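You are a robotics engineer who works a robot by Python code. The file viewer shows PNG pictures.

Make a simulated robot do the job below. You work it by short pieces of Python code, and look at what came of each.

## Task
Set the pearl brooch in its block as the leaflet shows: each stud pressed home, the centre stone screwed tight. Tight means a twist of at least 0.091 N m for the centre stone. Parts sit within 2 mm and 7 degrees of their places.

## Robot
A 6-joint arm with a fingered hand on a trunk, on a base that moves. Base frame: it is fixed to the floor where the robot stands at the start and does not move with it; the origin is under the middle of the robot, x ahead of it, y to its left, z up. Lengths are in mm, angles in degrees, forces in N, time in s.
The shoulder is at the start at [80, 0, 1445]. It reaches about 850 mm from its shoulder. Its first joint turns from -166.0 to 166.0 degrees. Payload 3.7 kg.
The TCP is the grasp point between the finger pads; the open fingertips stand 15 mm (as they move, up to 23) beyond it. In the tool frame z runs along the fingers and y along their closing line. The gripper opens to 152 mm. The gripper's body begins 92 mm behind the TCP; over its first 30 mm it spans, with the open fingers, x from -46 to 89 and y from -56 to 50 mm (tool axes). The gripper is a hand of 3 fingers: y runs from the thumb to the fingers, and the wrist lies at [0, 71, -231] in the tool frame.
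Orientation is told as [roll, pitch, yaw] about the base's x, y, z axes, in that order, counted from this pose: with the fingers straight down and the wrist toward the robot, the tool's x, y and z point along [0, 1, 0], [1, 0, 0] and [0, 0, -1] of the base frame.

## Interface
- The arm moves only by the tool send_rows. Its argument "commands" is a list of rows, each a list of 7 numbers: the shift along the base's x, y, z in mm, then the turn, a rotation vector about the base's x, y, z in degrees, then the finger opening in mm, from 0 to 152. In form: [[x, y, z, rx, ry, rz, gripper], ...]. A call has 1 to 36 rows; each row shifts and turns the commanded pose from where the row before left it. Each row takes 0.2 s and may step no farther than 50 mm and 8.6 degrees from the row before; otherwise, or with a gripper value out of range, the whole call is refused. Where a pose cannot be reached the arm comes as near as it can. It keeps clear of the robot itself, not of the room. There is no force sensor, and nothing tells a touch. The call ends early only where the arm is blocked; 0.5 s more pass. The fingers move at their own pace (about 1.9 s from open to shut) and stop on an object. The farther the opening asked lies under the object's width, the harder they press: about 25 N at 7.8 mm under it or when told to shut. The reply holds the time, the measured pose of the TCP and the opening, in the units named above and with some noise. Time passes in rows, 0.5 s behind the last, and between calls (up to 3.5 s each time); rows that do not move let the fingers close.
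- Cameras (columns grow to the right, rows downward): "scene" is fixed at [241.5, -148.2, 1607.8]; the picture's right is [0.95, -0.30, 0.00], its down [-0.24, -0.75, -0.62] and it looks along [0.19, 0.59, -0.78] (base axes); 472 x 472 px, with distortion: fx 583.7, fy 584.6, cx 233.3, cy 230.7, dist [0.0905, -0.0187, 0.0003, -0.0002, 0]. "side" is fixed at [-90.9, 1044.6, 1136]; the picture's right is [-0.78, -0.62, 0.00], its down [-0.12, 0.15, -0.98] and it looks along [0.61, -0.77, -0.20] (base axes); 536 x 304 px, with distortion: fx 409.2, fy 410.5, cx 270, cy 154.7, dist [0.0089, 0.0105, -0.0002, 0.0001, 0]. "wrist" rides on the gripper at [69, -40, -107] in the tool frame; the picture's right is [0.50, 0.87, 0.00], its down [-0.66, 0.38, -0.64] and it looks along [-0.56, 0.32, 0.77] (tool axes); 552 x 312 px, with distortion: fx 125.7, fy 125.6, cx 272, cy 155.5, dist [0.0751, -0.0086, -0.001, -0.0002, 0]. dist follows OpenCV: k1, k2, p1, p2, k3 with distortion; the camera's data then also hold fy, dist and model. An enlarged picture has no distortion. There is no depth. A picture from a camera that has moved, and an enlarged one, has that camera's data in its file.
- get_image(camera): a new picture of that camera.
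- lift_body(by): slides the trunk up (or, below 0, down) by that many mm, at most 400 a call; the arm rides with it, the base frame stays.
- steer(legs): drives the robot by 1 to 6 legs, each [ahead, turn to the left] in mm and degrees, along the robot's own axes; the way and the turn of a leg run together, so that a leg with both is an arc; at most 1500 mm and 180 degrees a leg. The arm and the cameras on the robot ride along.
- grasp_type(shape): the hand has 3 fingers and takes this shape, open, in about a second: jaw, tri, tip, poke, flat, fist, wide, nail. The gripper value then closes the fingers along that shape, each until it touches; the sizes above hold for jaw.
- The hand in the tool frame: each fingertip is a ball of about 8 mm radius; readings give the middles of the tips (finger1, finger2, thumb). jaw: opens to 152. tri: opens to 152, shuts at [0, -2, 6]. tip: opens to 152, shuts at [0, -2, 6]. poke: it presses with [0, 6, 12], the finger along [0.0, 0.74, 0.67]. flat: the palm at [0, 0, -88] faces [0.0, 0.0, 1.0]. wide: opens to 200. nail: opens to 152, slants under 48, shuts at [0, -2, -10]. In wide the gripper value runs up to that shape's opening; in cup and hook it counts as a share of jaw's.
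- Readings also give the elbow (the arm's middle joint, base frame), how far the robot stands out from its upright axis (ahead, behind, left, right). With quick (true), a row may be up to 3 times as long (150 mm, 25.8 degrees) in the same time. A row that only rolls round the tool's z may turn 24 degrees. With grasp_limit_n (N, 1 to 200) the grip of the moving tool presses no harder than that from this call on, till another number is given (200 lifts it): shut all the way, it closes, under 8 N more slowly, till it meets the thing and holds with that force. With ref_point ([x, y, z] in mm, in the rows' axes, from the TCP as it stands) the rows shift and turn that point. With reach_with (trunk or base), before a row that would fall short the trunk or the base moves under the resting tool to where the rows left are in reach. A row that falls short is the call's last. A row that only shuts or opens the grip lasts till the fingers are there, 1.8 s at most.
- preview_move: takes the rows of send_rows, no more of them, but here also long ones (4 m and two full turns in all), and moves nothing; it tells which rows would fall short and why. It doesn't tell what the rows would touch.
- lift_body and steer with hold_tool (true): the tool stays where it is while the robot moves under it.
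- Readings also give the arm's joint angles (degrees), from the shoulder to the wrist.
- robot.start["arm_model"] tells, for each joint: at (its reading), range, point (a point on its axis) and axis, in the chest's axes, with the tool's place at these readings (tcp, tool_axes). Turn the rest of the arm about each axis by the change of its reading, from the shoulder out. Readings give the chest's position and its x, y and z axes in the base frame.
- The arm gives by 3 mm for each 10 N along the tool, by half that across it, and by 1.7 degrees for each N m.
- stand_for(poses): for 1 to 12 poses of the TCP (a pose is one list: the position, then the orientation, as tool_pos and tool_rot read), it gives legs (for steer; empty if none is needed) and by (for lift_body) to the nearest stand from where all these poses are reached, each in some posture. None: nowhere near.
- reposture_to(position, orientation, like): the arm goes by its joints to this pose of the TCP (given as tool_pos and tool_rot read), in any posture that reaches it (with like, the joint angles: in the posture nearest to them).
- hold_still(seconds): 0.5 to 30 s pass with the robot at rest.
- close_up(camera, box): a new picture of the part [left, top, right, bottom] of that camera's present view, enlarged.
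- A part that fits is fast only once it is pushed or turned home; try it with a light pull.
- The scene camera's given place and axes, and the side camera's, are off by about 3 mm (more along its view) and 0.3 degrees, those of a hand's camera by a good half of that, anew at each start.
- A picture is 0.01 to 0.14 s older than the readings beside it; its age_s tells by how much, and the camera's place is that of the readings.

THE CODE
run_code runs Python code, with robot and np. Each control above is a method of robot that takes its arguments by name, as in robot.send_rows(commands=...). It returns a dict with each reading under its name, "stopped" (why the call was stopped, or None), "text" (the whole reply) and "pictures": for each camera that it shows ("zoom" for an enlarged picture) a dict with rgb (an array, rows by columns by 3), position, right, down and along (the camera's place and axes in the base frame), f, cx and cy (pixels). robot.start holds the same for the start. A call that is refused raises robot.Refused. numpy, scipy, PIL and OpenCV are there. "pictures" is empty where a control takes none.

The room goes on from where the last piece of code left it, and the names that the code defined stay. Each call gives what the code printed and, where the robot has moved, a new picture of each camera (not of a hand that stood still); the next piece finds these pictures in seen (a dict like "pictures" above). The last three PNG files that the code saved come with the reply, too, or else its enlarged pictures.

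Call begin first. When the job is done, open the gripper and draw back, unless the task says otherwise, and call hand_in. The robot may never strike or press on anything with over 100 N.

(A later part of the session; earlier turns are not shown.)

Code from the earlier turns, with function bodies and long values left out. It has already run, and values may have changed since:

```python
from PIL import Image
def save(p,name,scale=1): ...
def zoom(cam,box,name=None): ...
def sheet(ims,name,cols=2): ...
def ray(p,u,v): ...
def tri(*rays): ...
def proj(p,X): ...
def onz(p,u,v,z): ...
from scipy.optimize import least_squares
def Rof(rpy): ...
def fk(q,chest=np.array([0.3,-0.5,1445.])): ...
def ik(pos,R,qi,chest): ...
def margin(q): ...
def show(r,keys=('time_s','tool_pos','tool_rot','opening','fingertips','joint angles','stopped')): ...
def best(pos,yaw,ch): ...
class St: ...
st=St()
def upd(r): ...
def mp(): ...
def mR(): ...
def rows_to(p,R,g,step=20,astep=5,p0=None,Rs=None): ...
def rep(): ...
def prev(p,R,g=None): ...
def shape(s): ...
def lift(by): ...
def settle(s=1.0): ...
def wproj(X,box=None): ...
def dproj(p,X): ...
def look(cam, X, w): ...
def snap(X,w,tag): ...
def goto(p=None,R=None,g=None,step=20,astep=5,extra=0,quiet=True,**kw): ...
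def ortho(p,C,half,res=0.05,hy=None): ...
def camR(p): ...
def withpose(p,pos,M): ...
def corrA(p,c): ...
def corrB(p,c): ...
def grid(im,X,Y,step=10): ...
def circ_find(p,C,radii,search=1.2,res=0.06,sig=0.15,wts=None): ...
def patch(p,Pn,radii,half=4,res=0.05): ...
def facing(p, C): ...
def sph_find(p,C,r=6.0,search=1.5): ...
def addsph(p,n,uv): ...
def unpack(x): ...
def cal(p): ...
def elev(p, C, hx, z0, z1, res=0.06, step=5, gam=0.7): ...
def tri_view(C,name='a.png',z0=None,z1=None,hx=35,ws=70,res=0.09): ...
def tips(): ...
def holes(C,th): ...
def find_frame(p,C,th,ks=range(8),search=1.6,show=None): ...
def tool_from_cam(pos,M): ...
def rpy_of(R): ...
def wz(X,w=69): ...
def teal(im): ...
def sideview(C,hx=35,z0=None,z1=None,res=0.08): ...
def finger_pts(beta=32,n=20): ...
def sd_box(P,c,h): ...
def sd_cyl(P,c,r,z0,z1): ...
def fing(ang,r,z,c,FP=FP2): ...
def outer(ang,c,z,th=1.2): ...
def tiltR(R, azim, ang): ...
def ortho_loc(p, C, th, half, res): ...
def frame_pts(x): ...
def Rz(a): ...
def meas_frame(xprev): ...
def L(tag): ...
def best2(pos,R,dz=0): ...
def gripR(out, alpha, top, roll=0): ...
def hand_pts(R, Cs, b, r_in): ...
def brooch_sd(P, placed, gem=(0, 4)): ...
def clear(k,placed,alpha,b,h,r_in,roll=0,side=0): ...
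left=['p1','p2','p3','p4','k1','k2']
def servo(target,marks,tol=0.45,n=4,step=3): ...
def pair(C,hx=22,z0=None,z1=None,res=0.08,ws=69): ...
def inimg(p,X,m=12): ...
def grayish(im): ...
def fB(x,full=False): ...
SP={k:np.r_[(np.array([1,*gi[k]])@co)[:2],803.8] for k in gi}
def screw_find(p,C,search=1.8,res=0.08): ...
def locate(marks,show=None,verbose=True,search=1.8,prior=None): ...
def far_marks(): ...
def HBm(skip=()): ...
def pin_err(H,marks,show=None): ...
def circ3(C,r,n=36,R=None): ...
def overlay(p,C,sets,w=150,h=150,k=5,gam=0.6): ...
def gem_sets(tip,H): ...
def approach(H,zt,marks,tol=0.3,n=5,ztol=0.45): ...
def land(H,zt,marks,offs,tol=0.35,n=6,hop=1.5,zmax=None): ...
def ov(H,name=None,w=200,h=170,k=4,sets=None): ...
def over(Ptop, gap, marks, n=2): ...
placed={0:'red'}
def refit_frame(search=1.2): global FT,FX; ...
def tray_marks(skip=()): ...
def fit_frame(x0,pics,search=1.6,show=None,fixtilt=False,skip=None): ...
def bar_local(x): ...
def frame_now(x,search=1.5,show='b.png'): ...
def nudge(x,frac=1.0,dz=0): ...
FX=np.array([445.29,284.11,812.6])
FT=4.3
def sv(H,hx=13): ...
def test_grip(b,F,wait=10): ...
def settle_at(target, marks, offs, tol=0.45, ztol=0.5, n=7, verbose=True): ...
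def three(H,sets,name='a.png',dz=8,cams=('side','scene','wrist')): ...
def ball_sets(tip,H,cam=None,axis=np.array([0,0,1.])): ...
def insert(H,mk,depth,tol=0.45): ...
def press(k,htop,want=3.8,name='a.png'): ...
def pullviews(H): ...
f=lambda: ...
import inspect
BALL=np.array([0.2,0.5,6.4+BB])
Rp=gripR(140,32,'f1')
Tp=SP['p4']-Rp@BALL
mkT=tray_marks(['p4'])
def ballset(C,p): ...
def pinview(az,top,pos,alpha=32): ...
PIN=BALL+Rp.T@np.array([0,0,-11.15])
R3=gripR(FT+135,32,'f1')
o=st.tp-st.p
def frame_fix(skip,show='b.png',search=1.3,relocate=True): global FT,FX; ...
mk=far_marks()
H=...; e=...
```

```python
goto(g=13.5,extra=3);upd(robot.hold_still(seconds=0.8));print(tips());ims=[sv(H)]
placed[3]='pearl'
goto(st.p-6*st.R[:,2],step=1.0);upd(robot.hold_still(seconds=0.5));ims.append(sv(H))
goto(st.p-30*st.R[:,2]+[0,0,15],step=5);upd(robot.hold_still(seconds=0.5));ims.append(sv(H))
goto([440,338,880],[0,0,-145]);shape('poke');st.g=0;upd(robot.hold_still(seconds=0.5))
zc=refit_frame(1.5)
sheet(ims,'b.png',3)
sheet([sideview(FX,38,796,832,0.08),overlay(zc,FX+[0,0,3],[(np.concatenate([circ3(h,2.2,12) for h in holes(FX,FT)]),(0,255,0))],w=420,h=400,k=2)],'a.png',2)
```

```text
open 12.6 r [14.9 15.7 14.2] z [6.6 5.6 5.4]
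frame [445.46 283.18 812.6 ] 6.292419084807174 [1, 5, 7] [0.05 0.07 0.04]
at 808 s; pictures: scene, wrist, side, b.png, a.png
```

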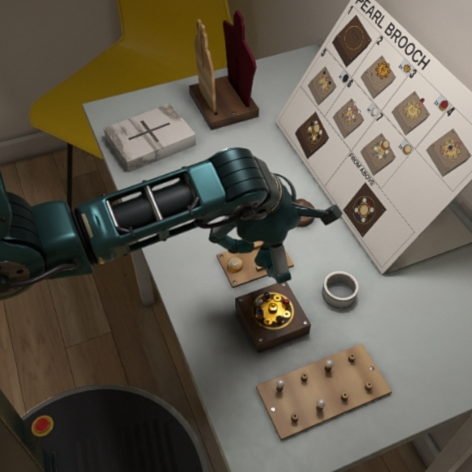

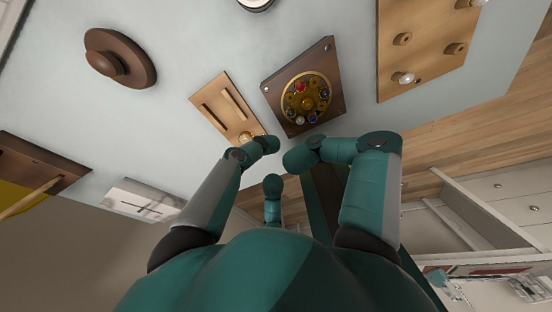

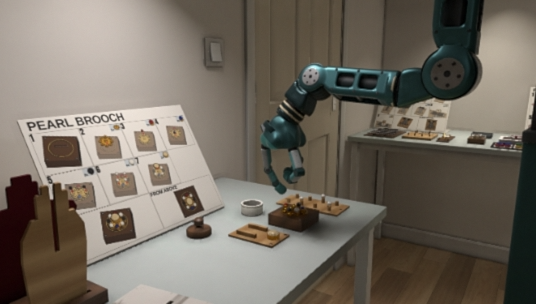

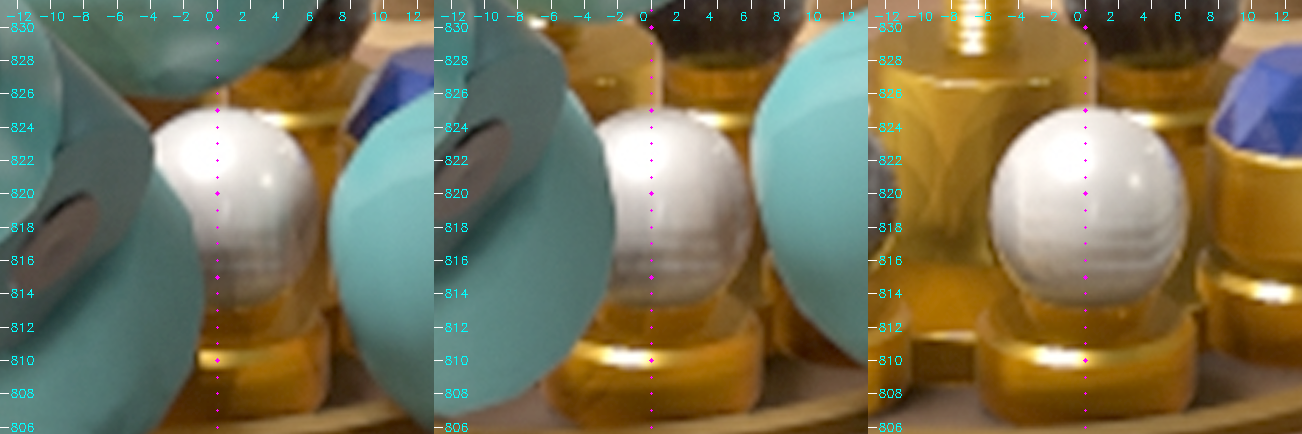

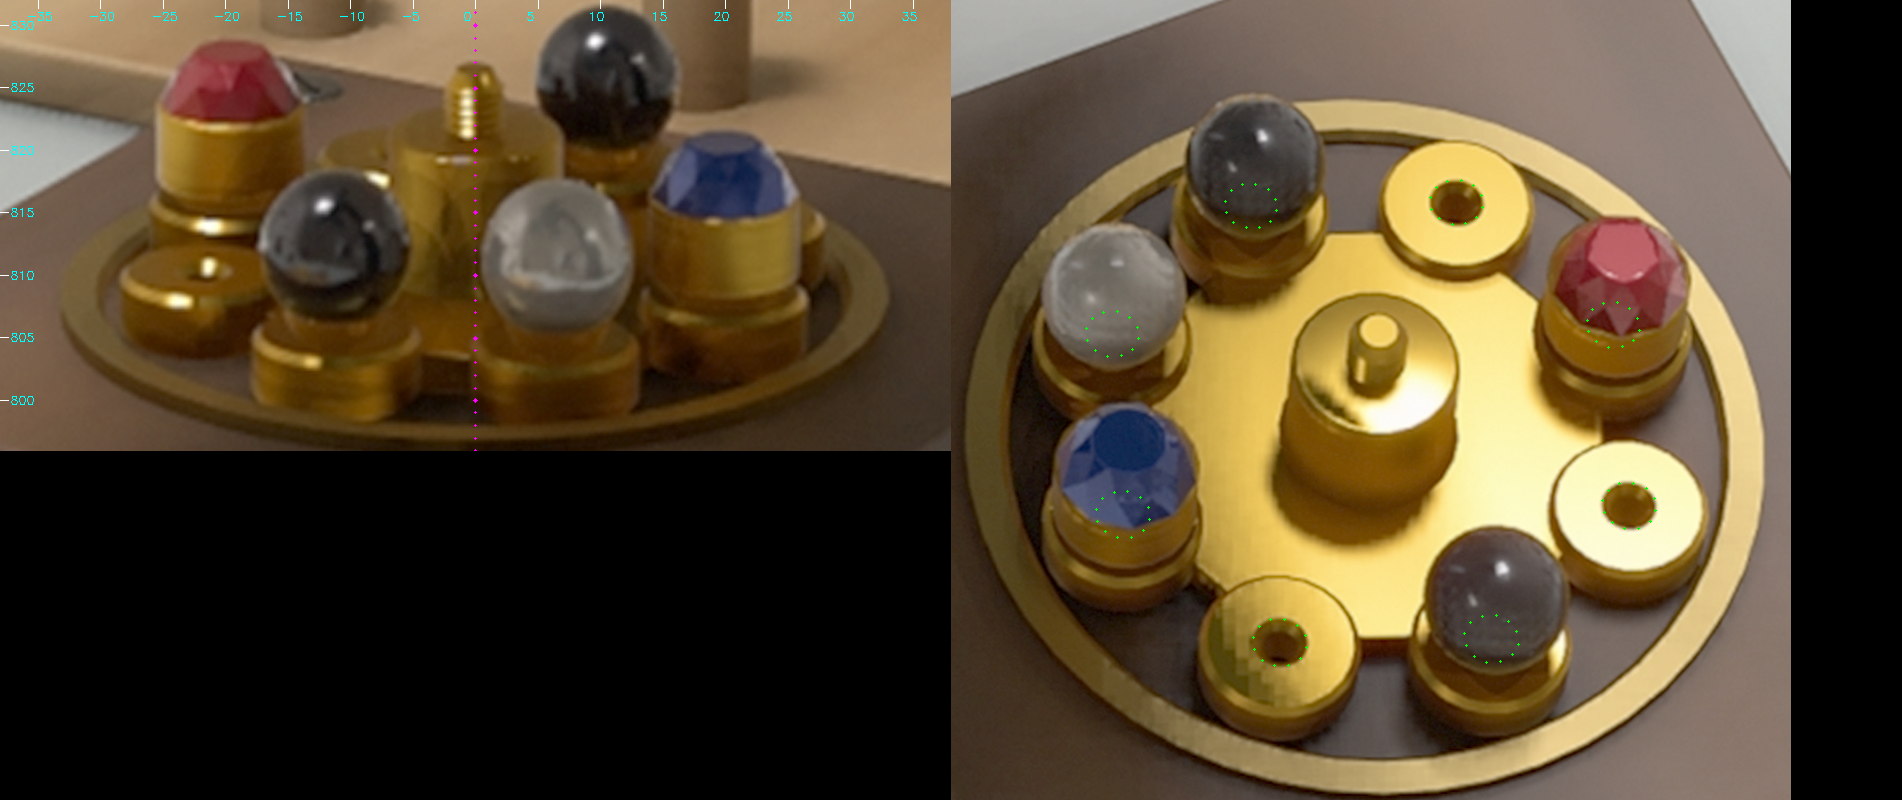

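```python
print(press(3,12.35,name='b.png'))
goto([440,338,880],[0,0,-145]);upd(robot.hold_still(seconds=0.5))
zc=refit_frame(1.6)
def status(name='a.png'):
    zc=cal(look('scene',FX,50))
    sheet([sideview(FX,38,796,832,0.08),overlay(zc,FX+[0,0,3],[(np.concatenate([circ3(h,2.2,12) for h in holes(FX,FT)]),(0,255,0))],w=420,h=400,k=2)],name,2)
status()
im=Image.open('b.png');im.resize((im.width*3//4,im.height*3//4)).save('b.png')
```

```text
not centred
False
frame [445.46 283.19 812.6 ] 6.287720303129258 [1, 5, 7] [0.07 0.09 0.04]
at 820 s; pictures: scene, wrist, side, a.png, b.png
```

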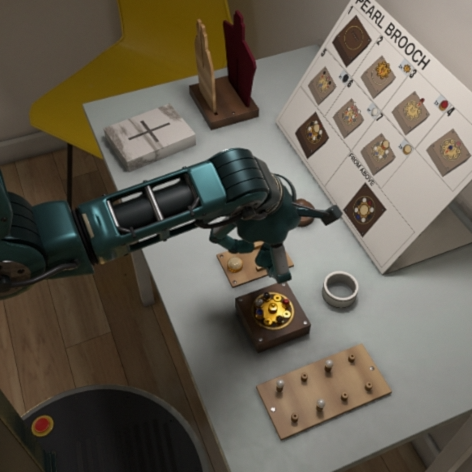

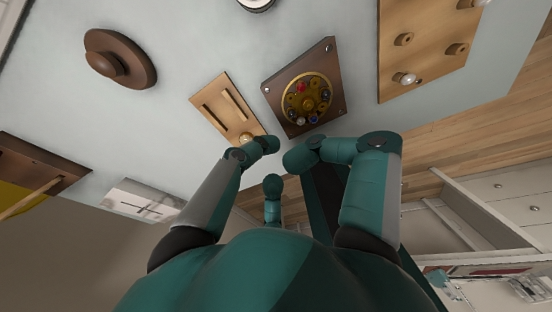

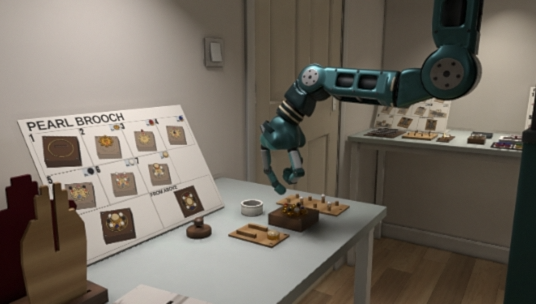

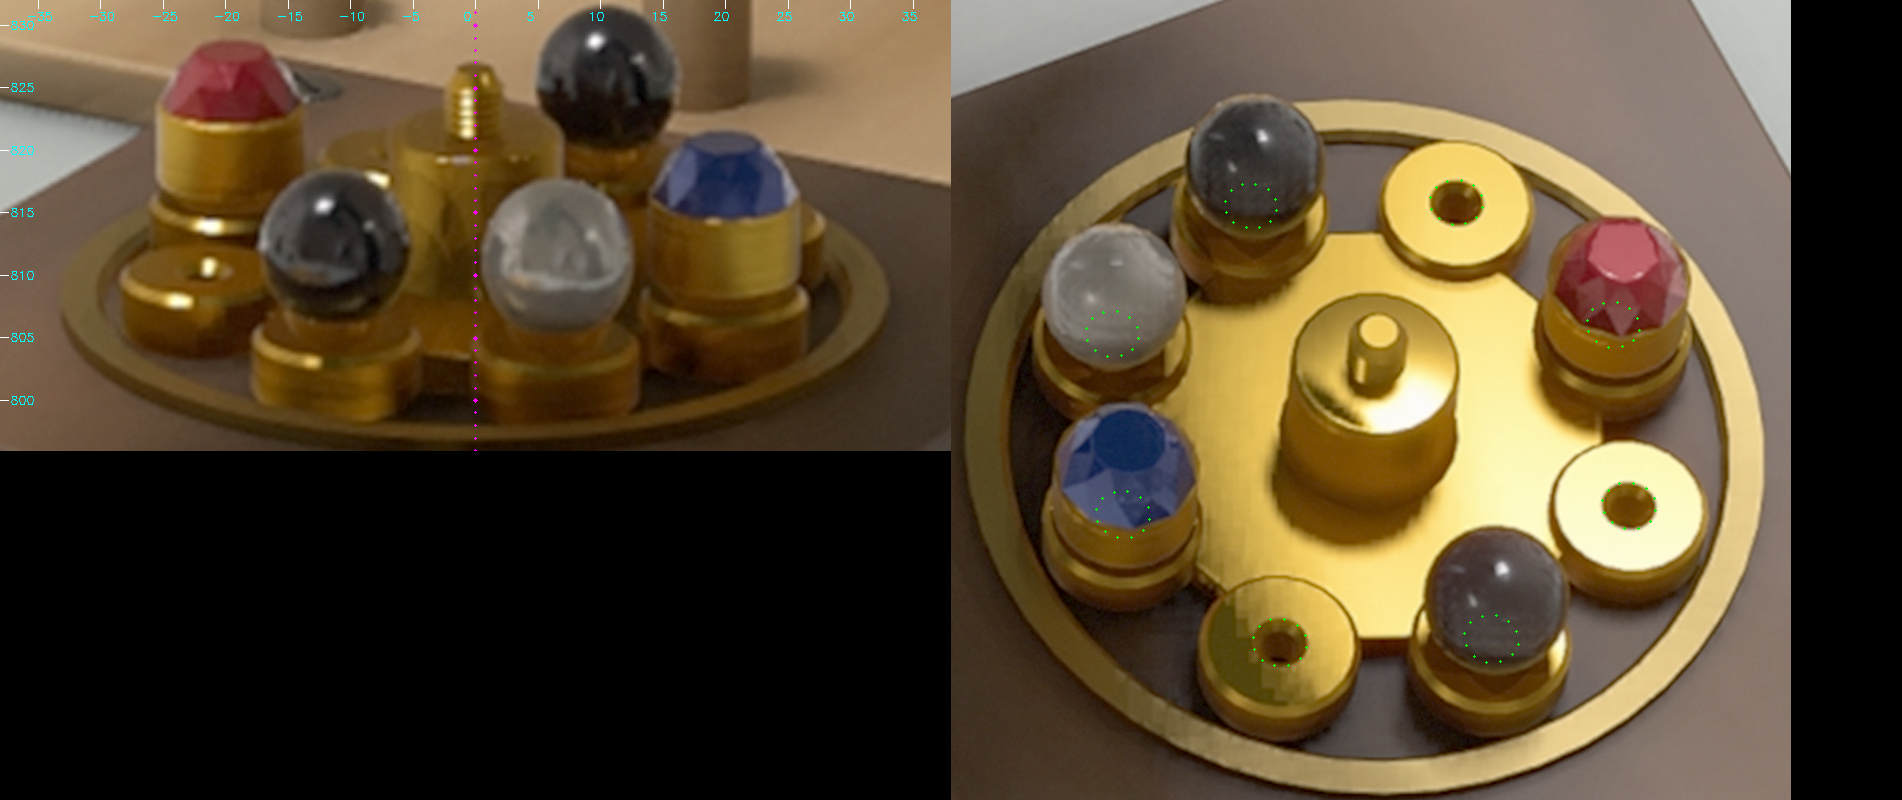

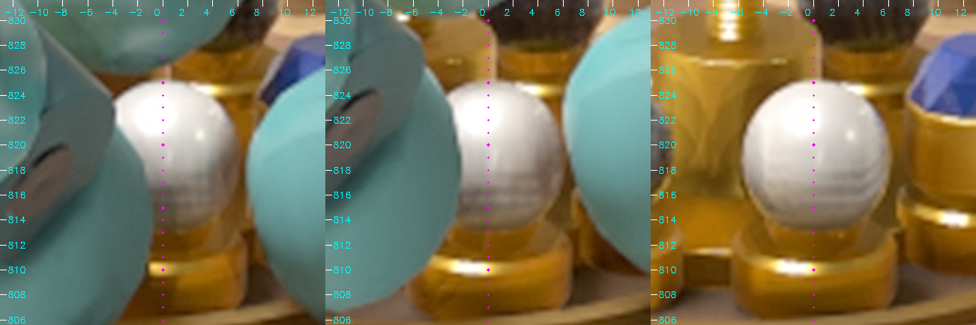

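```python
src=inspect.getsource(press).replace("tol=0.6,ztol=0.9,n=7,verbose=False","tol=0.7,ztol=1.1,n=9,verbose=True").replace("sheet(ims,name,len(ims));return done","sheet(ims,name,3);return done")
exec(src)
print(press(3,12.35,name='b.png'))
goto([440,338,880],[0,0,-145]);upd(robot.hold_still(seconds=0.5))
zc=refit_frame(1.6);status()
```

```text
off target [-0.04 -0.77  3.83] true-cmd [ 0.16 -4.17  1.13]
  off target [0.16 0.23 0.64] true-cmd [ 0.32 -3.94  1.77]
  pressed 3.5 thumb - top [ 0.27  0.24 -2.46] give 1.0 mm ~ 3 N [0.2, 1.2, 6.0]
  pressed 6.0 thumb - top [ 0.37  0.51 -3.13] give 2.9 mm ~ 10 N [0.6, 1.7, 5.0]
  pressed 7.2 thumb - top [ 0.23  0.33 -2.85] give 4.4 mm ~ 15 N [-0.2, 0.3, 6.0]
True
frame [445.24 284.27 812.6 ] 3.315931583365012 [1, 5, 7] [0.05 0.07 0.04]
at 837 s; pictures: scene, wrist, side, b.png, a.png
```

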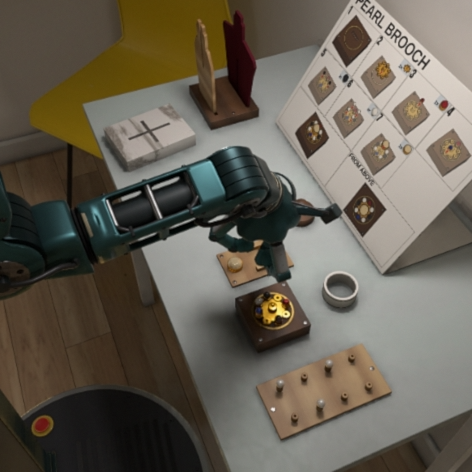

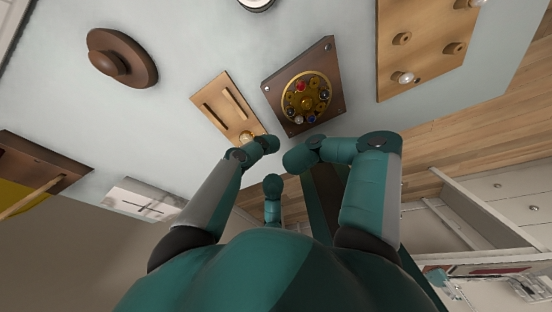

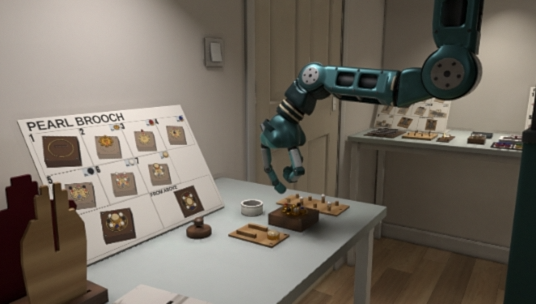

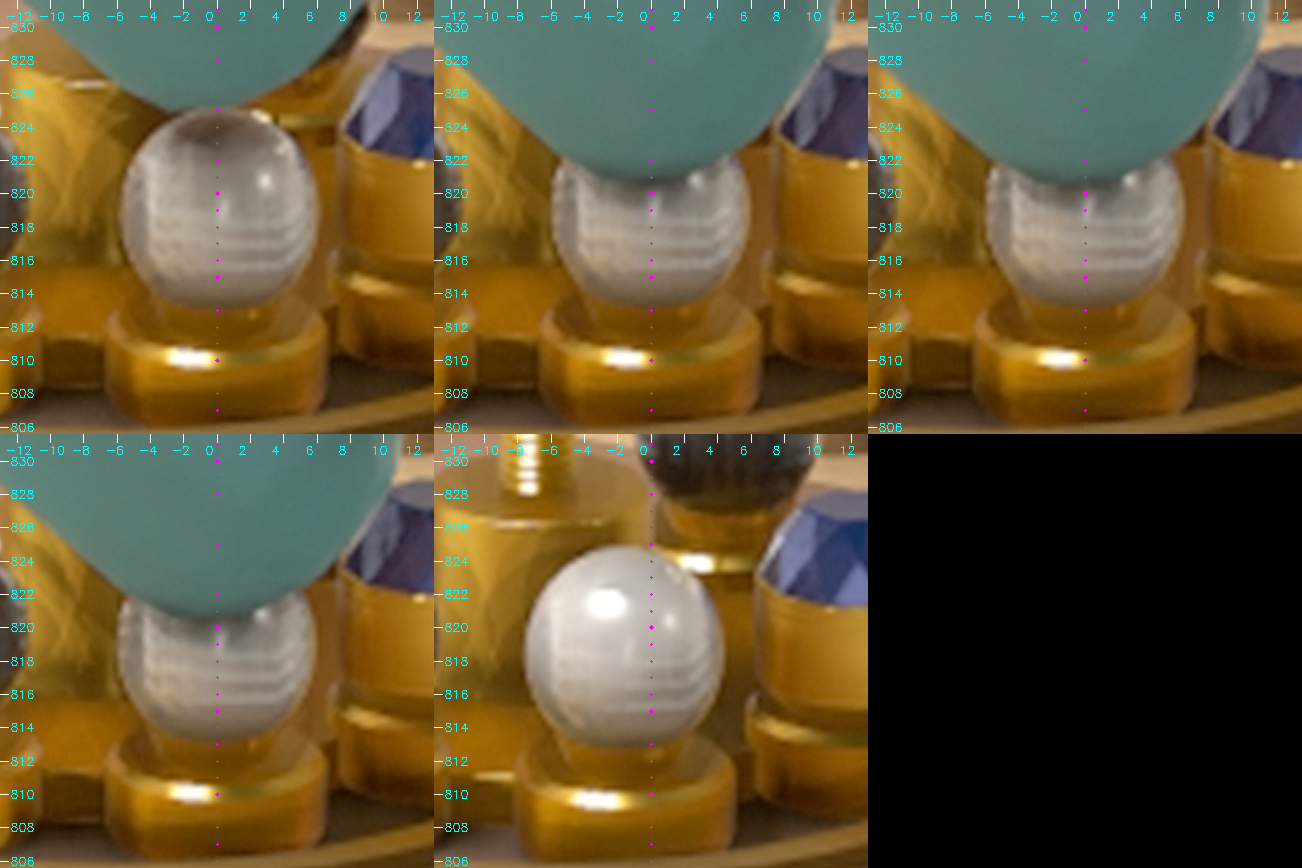

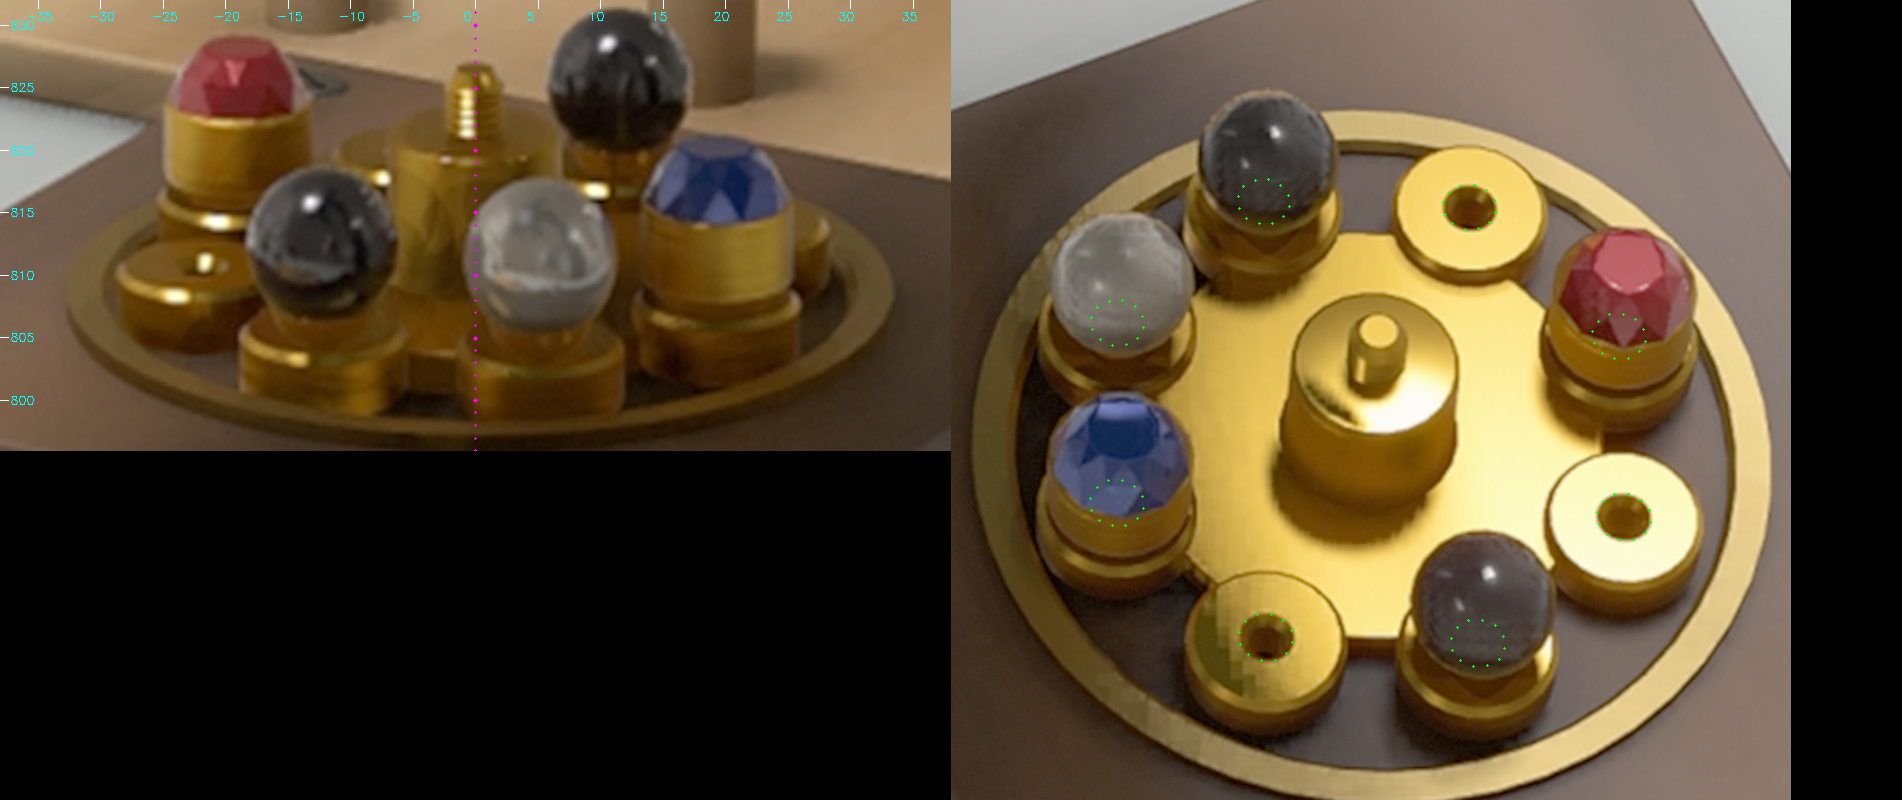

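```python
src=src.replace("goto(pc-[0,0,1],step=0.7);goto(pc+[0,0,3],step=0.7);","pc=pc+[-0.5,-0.7,0];goto(pc-[0,0,1],step=0.7);goto(pc+[0,0,3],step=0.7);");exec(src)
# empty pedestals as further marks are not needed: screws and the pearls left are enough
def line_up(name,az,top):
    global Rp,Tp,mkT
    Rp=gripR(az,32,top);Tp=SP[name]-Rp@BALL
    goto(Tp-25*Rp[:,2]+[0,3.4,45],Rp);goto(Tp-25*Rp[:,2]+[0,3.4,0],step=8);upd(robot.hold_still(seconds=0.7));print(tips(),st.r['joint angles'])
    tp,R,c=locate(tray_marks(),show='b.png');o=tp-st.p
    goto(Tp-7*Rp[:,2]-o,step=4);upd(robot.hold_still(seconds=0.5))
    tp,R,c=locate(tray_marks());o=0.3*o+0.7*(tp-st.p)
    goto(Tp-o,step=2);upd(robot.hold_still(seconds=0.5))
    mkT=tray_marks();of=[]
    print(settle_at(SP[name]-st.tR@BALL,mkT,of,tol=0.5,ztol=0.5,n=8));print(tips())
    return three(SP[name],lambda p:ballset(st.tp+st.tR@BALL,p),dz=0)
goto([450,230,910],[0,0,-145]);shape('tip');goto(g=18,extra=2);upd(robot.hold_still(seconds=1.5));print(tips())
R_=gripR(215,32,'thumb');prev(SP['p3']-R_@BALL,R_)
P=line_up('p3',215,'thumb')
```

```text
open 16.4 r [16.5 16.3 18.1] z [6.2 6.5 7.5]
every row is in reach
open 16.4 r [16.5 16.3 18.1] z [6.2 6.5 7.5] [55.4, 8.4, 0.0, 55.2, 72.8, -84.0, 64.3]
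loc [445.56 115.98 835.22] rpy [  -0.16   31.91 -144.68] -cmd [ 0.22 -2.61  1.22] -read [1.06 0.58 0.22] res [0.32 0.09 0.96 0.13 0.13 0.4  0.16 0.06 0.17]
loc [452.95 119.19 819.78] rpy [  -0.24   31.94 -144.67] -cmd [ 0.02 -4.08  2.26] -read [-0.05  0.99 -0.02] res [0.12 0.83 0.05 0.34 0.13 0.09 0.19]
  off target [-0.33 -0.14  0.06] true-cmd [-0.2  -3.83  2.02]
True
open 16.4 r [16.5 16.3 18.1] z [6.2 6.5 7.5]
at 852 s; pictures: scene, wrist, side, b.png, a.png
```

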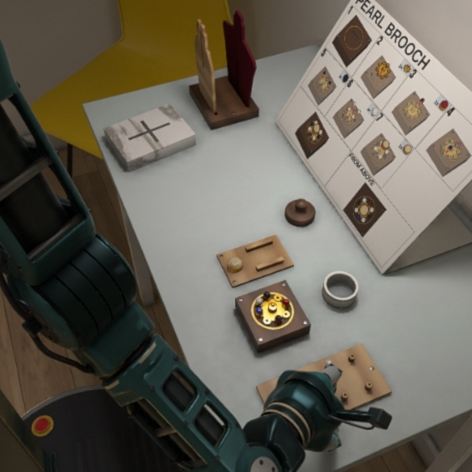

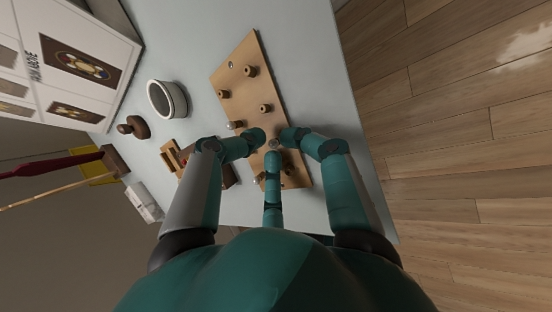

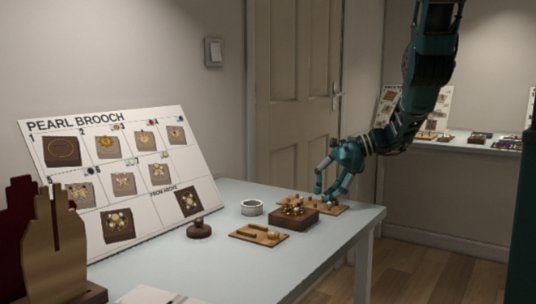

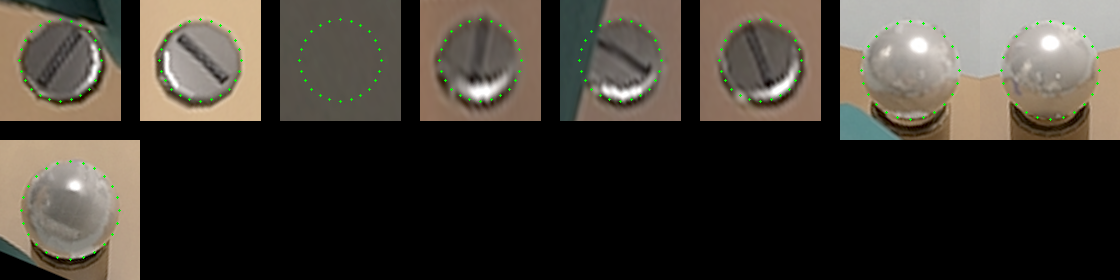

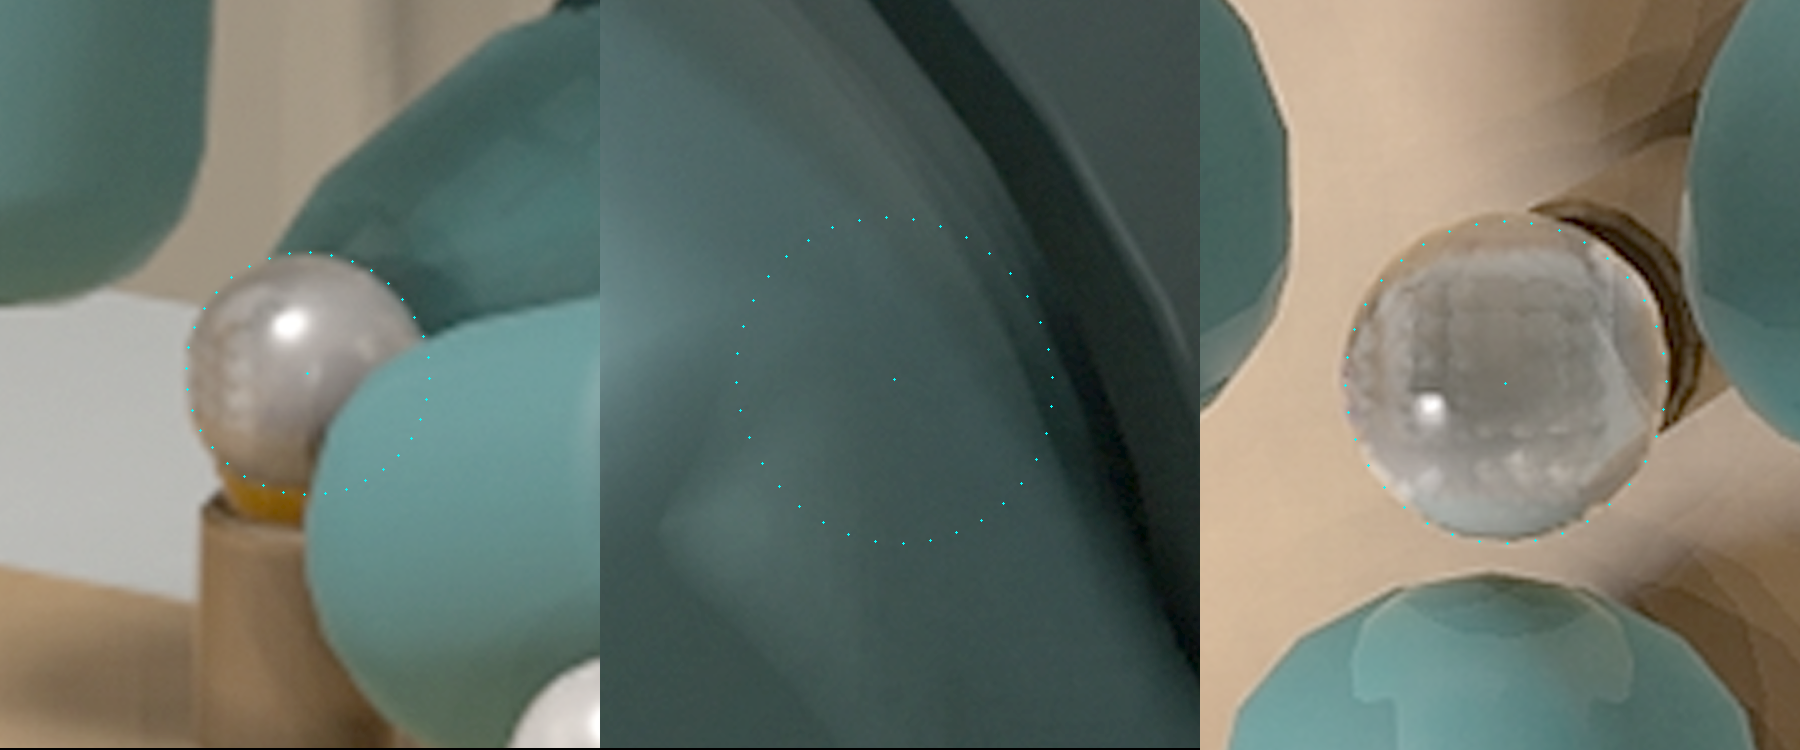

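```python
def take(name):
    global PIN,BALLN
    goto(g=0,extra=3,grasp_limit_n=2);upd(robot.hold_still(seconds=1.0));print(tips())
    left.remove(name);m=tray_marks()
    goto(st.p+[0,0,10],step=1.5);upd(robot.hold_still(seconds=0.5));print(tips())
    tp,R,c=locate(m);PIN=BALL+Rp.T@np.array([0,0,-11.15]);T=tp+R@PIN
    return three(T,lambda p:ball_sets(T,SP[name]-[0,0,6.5],p))
P=take('p3')
```

```text
open 6.9 r [12.8 11.3 11.3] z [7.2 6.8 6.3]
open 6.9 r [12.8 11.3 11.3] z [7.2 6.8 6.3]
loc [455.73 122.01 822.24] rpy [  -0.06   32.03 -144.67] -cmd [-0.38 -4.41  1.39] -read [-0.77  0.51  1.54] res [0.29 0.06 0.51 0.16 0.31 0.28 0.12]
at 857 s; pictures: scene, wrist, side, a.png
```

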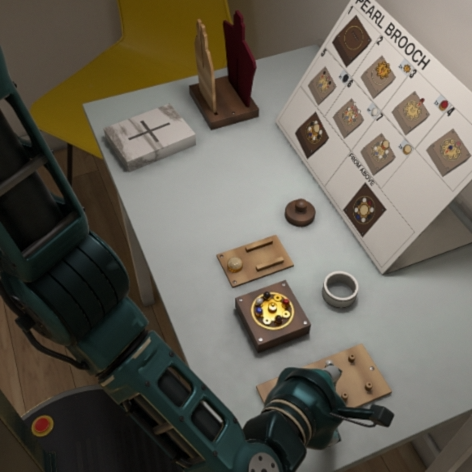

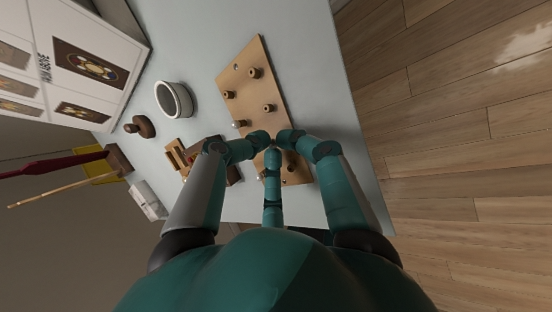

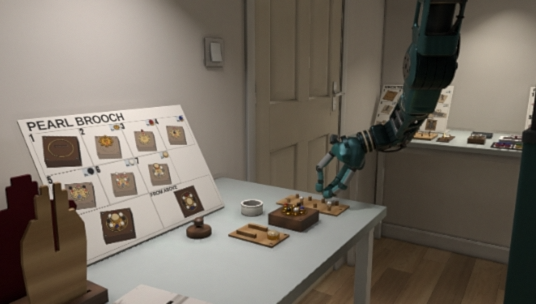

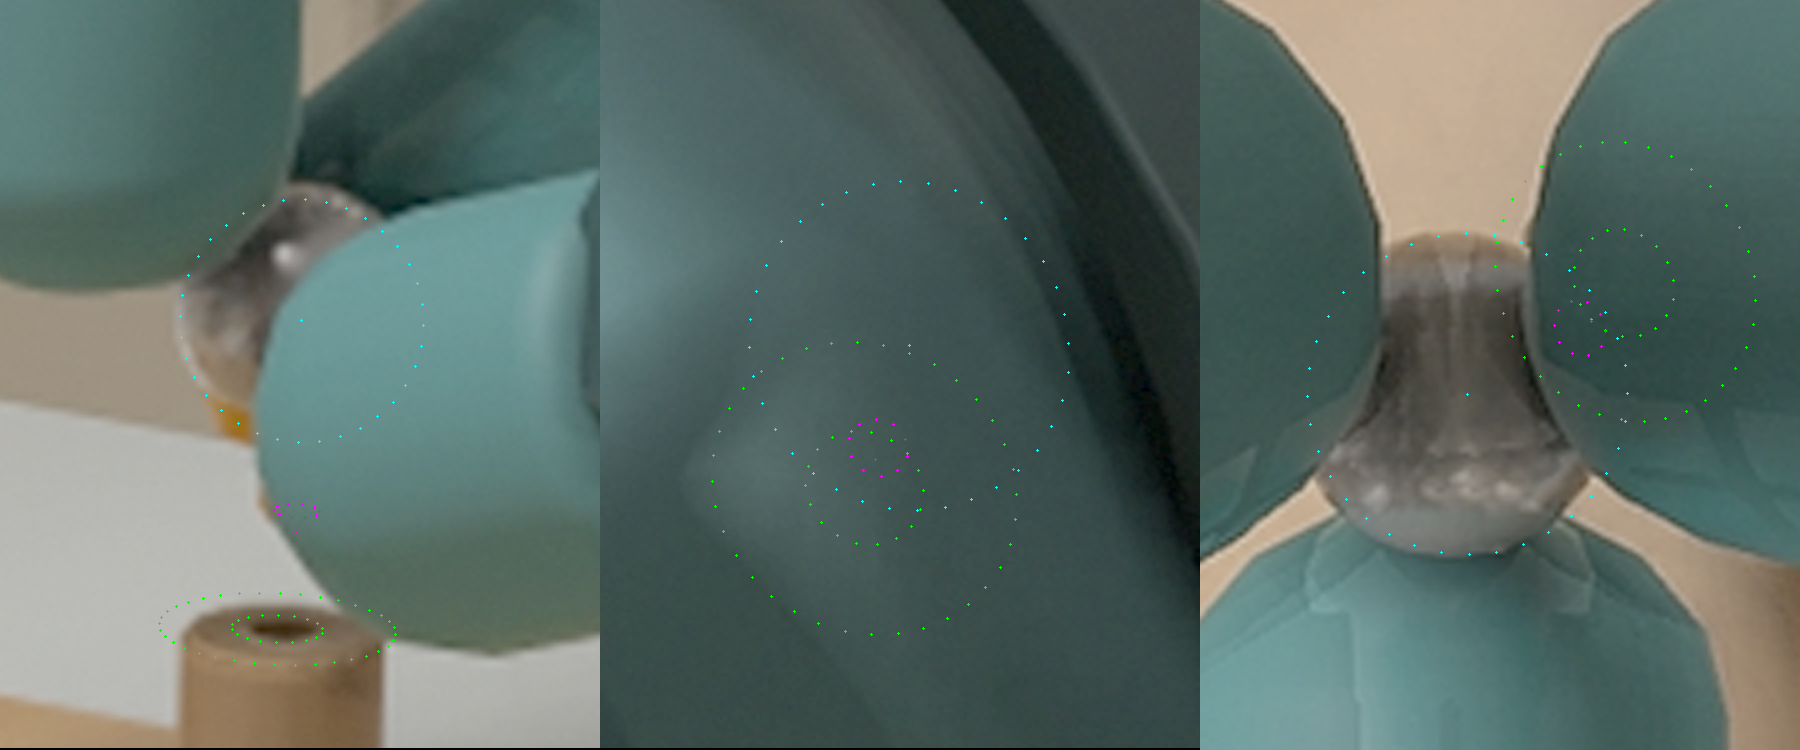

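```python
goto(st.p+[0,0,65],step=10)
H=holes(FX,FT)[5]
for az in (245,235,140,125):
    R_=gripR(az,32,'thumb');print(az,best2(np.array([H[0],H[1],878])-R_@PIN,R_))
V=[];ims=[]
for az in (228,243):
    im,v=pinview(az,'thumb',[H[0],H[1],878]);V.append(v);ims.append(im);print(st.r['joint angles'])
sheet(ims,'a.png',3)
```

```text
245 (np.float64(16.51277414399712), array([ 35.65,  -1.95,   0.  ,  82.82,  70.08, -98.49,  77.45]))
235 (np.float64(24.92025031232987), array([ 36.59,  -7.39,   0.  ,  88.41,  71.74, -90.08,  80.53]))
140 (np.float64(39.08559733441825), array([-39.72, -14.68,   0.  ,  94.79, -73.77, -75.91, -84.01]))
125 (np.float64(23.918765192840624), array([-40.53,  -6.7 ,   0.  ,  87.73, -71.6 , -91.08, -80.21]))
loc [427.78 263.43 900.87] rpy [  -0.38   32.08 -131.75] -cmd [ 1.06 -3.79  2.72] -read [-0.12 -0.57  0.17] res [0.71 0.21 0.36 0.05 0.24 0.14 0.2  0.16]
[36.7, -11.0, 0.0, 92.5, 72.7, -84.2, 83.1]
loc [427.79 262.51 900.38] rpy [  -0.21   32.09 -116.82] -cmd [ 0.01 -3.93  2.23] -read [ 0.29 -0.49 -0.12] res [0.34 0.44 0.12 0.12 0.1  0.03 0.09 0.15 0.17 0.09]
[36.1, -3.0, 0.0, 84.7, 70.5, -97.7, 78.9]
at 863 s; pictures: scene, wrist, side, a.png
```

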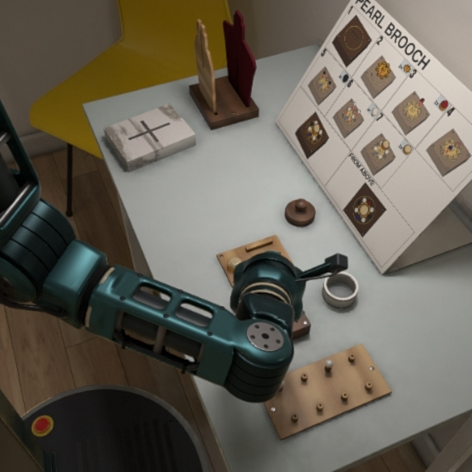

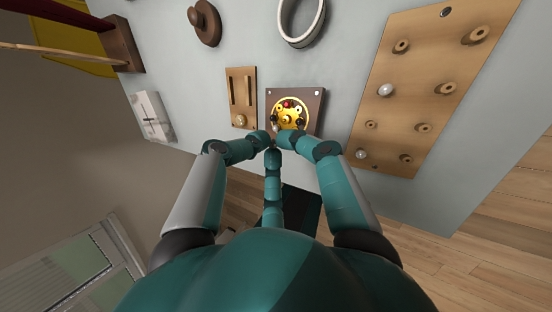

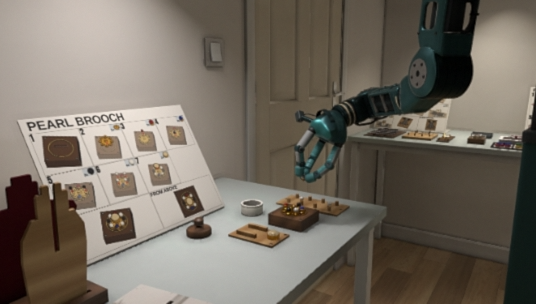

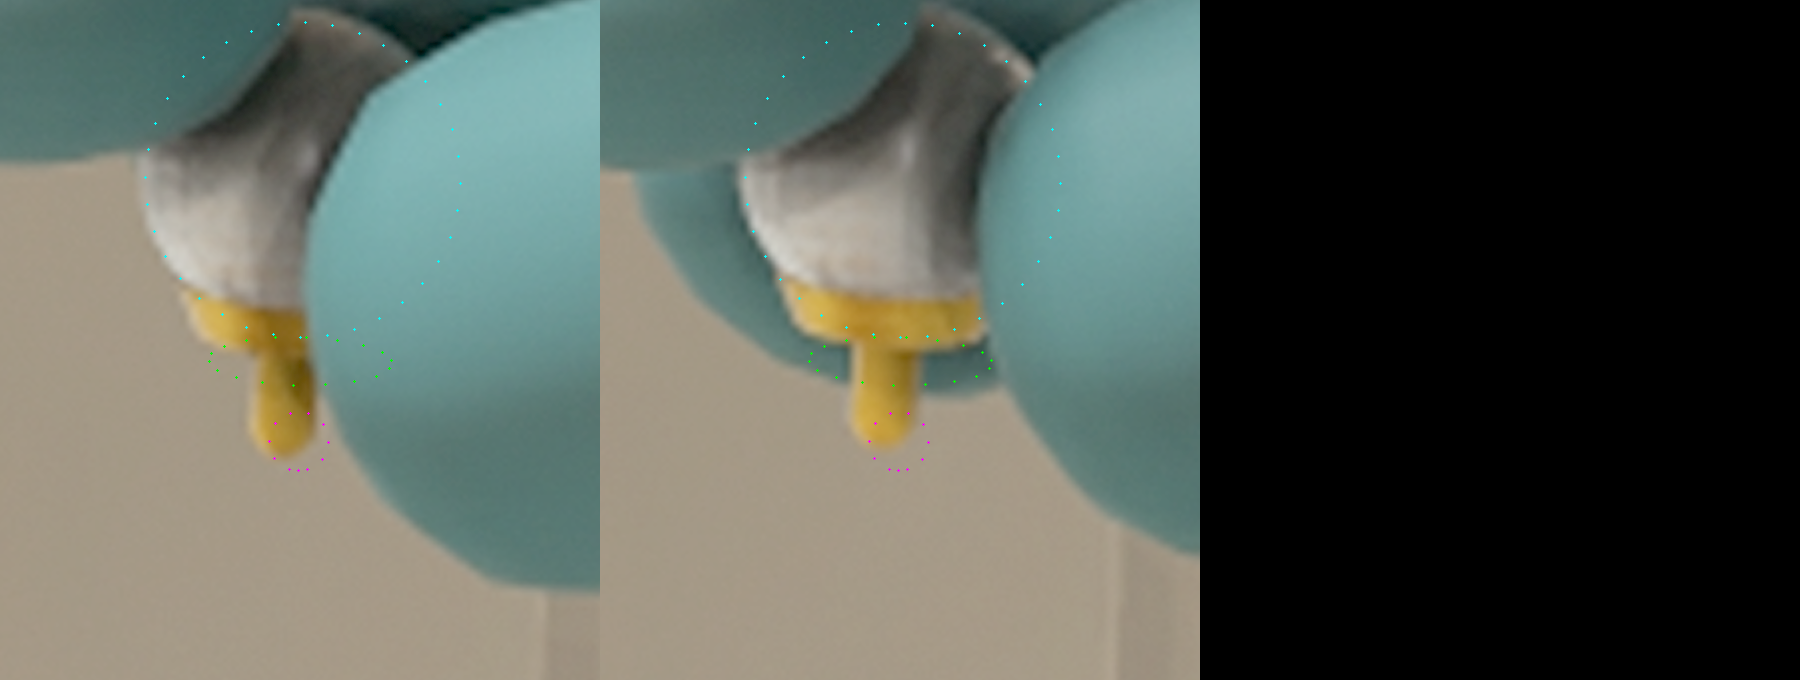

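```python
dcam=np.array([69,-40,-107])-BALL;dcam/=np.linalg.norm(dcam)
u35=np.array([np.cos(np.radians(35)),np.sin(np.radians(35)),0])
PIN=PIN+0.7*dcam+gripR(235,32,'thumb').T@(0.28*u35)
ims=[]
for az in (228,135):
    im,v=pinview(az,'thumb',[H[0],H[1],878]);V.append(v);ims.append(im);print(st.r['joint angles'])
sheet(ims,'a.png',2)
```

```text
loc [425.64 263.9  900.63] rpy [  -0.24   31.9  -131.63] -cmd [-0.68 -3.52  3.07] -read [ 0.34  0.3  -1.47] res [1.15 0.37 0.42 0.15 0.19 0.13 0.08 0.08]
[36.8, -11.2, 0.0, 92.8, 72.5, -84.5, 83.2]
STOPPED time_s: 867.3
tool_pos: [424.9, 265.4, 898.4]
tool_rot: [0.1, 32.2, -154.7]
opening: 7.0
shape: tip
fingertips: [[11.3, 6.0, 7.2], [-10.2, 5.7, 5.8], [0.2, -11.3, 6.3]]
joint angles: [29.8, -22.4, 0.0, 100.5, 76.5, -54.9, 87.8]
elbow: [49.6, 313.7, 1147.9]
out of reach, approached as far as the arm can: row 9 (row 9: the arm would meet the robot's body; short by 1.0 mm and 3.0 degrees)
joints allow a turn about the tool's z of: [0.0, -250.0]
trunk travel left (down, up): [-834.0, 6.0]
robot x, y, heading: [53.2, 264.4, -1.6]
stands out: [407.0, 268.0, 304.0, 304.0]
chest position: [50.9, 266.0, 1473.4]
chest axes: [[0.9997, -0.0252, 0.0002], [0.0252, 0.9997, -0.0001], [-0.0002, 0.0001, 1.0]]
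Traceback (most recent call last):
  File "code118", line 6, in <module>
    im,v=pinview(az,'thumb',[H[0],H[1],878]);V.append(v);ims.append(im);print(st.r['joint angles'])
         ~~~~~~~^^^^^^^^^^^^^^^^^^^^^^^^^^^^
  File "code108", line 2, in pinview
    R=gripR(az,alpha,top);goto(np.array(pos)+[0,3.4,0]-R@PIN,R,astep=3);upd(robot.hold_still(seconds=0.7))
                          ~~~~^^^^^^^^^^^^^^^^^^^^^^^^^^^^^^^^^^^^^^^^^
  File "code16", line 12, in goto
    raise RuntimeError('stopped')
RuntimeError: stopped
at 867 s; pictures: scene, wrist, side, 4620_zoom.png, 4622_zoom.png, 4623_zoom.png
```

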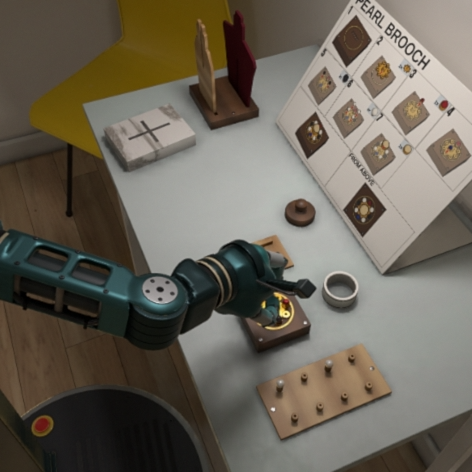

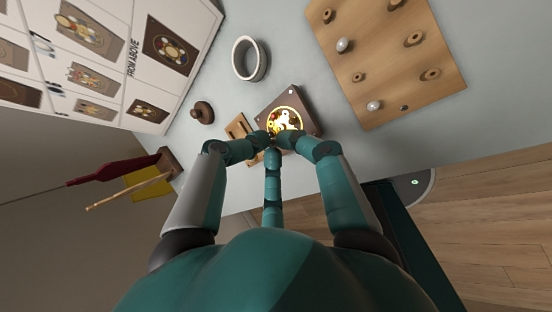

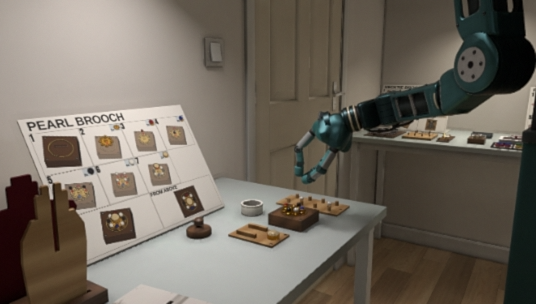

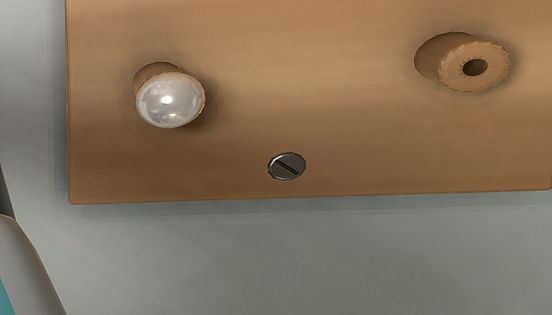

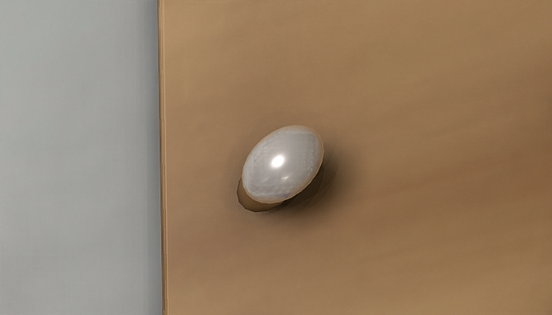

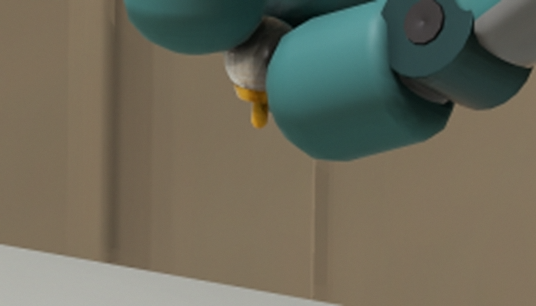

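```python
upd(robot.hold_still(seconds=0.5))
R5=gripR(FT+225,32,'thumb')
goto(np.array([H[0],H[1],878])-R5@PIN,R5,astep=3);upd(robot.hold_still(seconds=0.7))
tp,R,c=locate(far_marks()+HBm(list(placed)),show='b.png')
st.p=tp+[0,3.6,-2.3];st.R=R.copy()
goto(H+[0,3.6,40]-R5@PIN,R5,step=8)
goto(H+[0,3.6,8-2.3]-R5@PIN,step=4);upd(robot.hold_still(seconds=0.7))
frame_fix([5],show=None);H=holes(FX,FT)[5];print(st.tp+st.tR@PIN-H,tips())
P=three(H,lambda p:ball_sets(st.tp+st.tR@PIN,H,p),dz=6)
```

```text
loc [427.52 261.35 898.91] rpy [  -0.45   31.87 -131.49] -cmd [ 1.18 -2.65  1.35] -read [ 0.42  0.15 -0.19] res [0.14 0.3  0.66 0.04 0.28 0.14 0.25 0.2 ]
loc [426.84 266.23 840.23] rpy [   0.29   31.35 -131.64] -cmd [ 0.5  -1.37  2.38] -read [ 0.04 -0.07  0.03] res [0.19 0.1  0.92 0.09 0.16 0.13]
frame [444.85 283.91   4.04] change [-0.39 -0.36  0.72] [(1, 'wrist', 0.38), (7, 'wrist', 0.24), (1, 'scene', 1.67)]
[0.59 2.56 8.03] open 7.0 r [12.8 11.7 11.3] z [7.2 5.8 6.3]
at 875 s; pictures: scene, wrist, side, b.png, a.png
```

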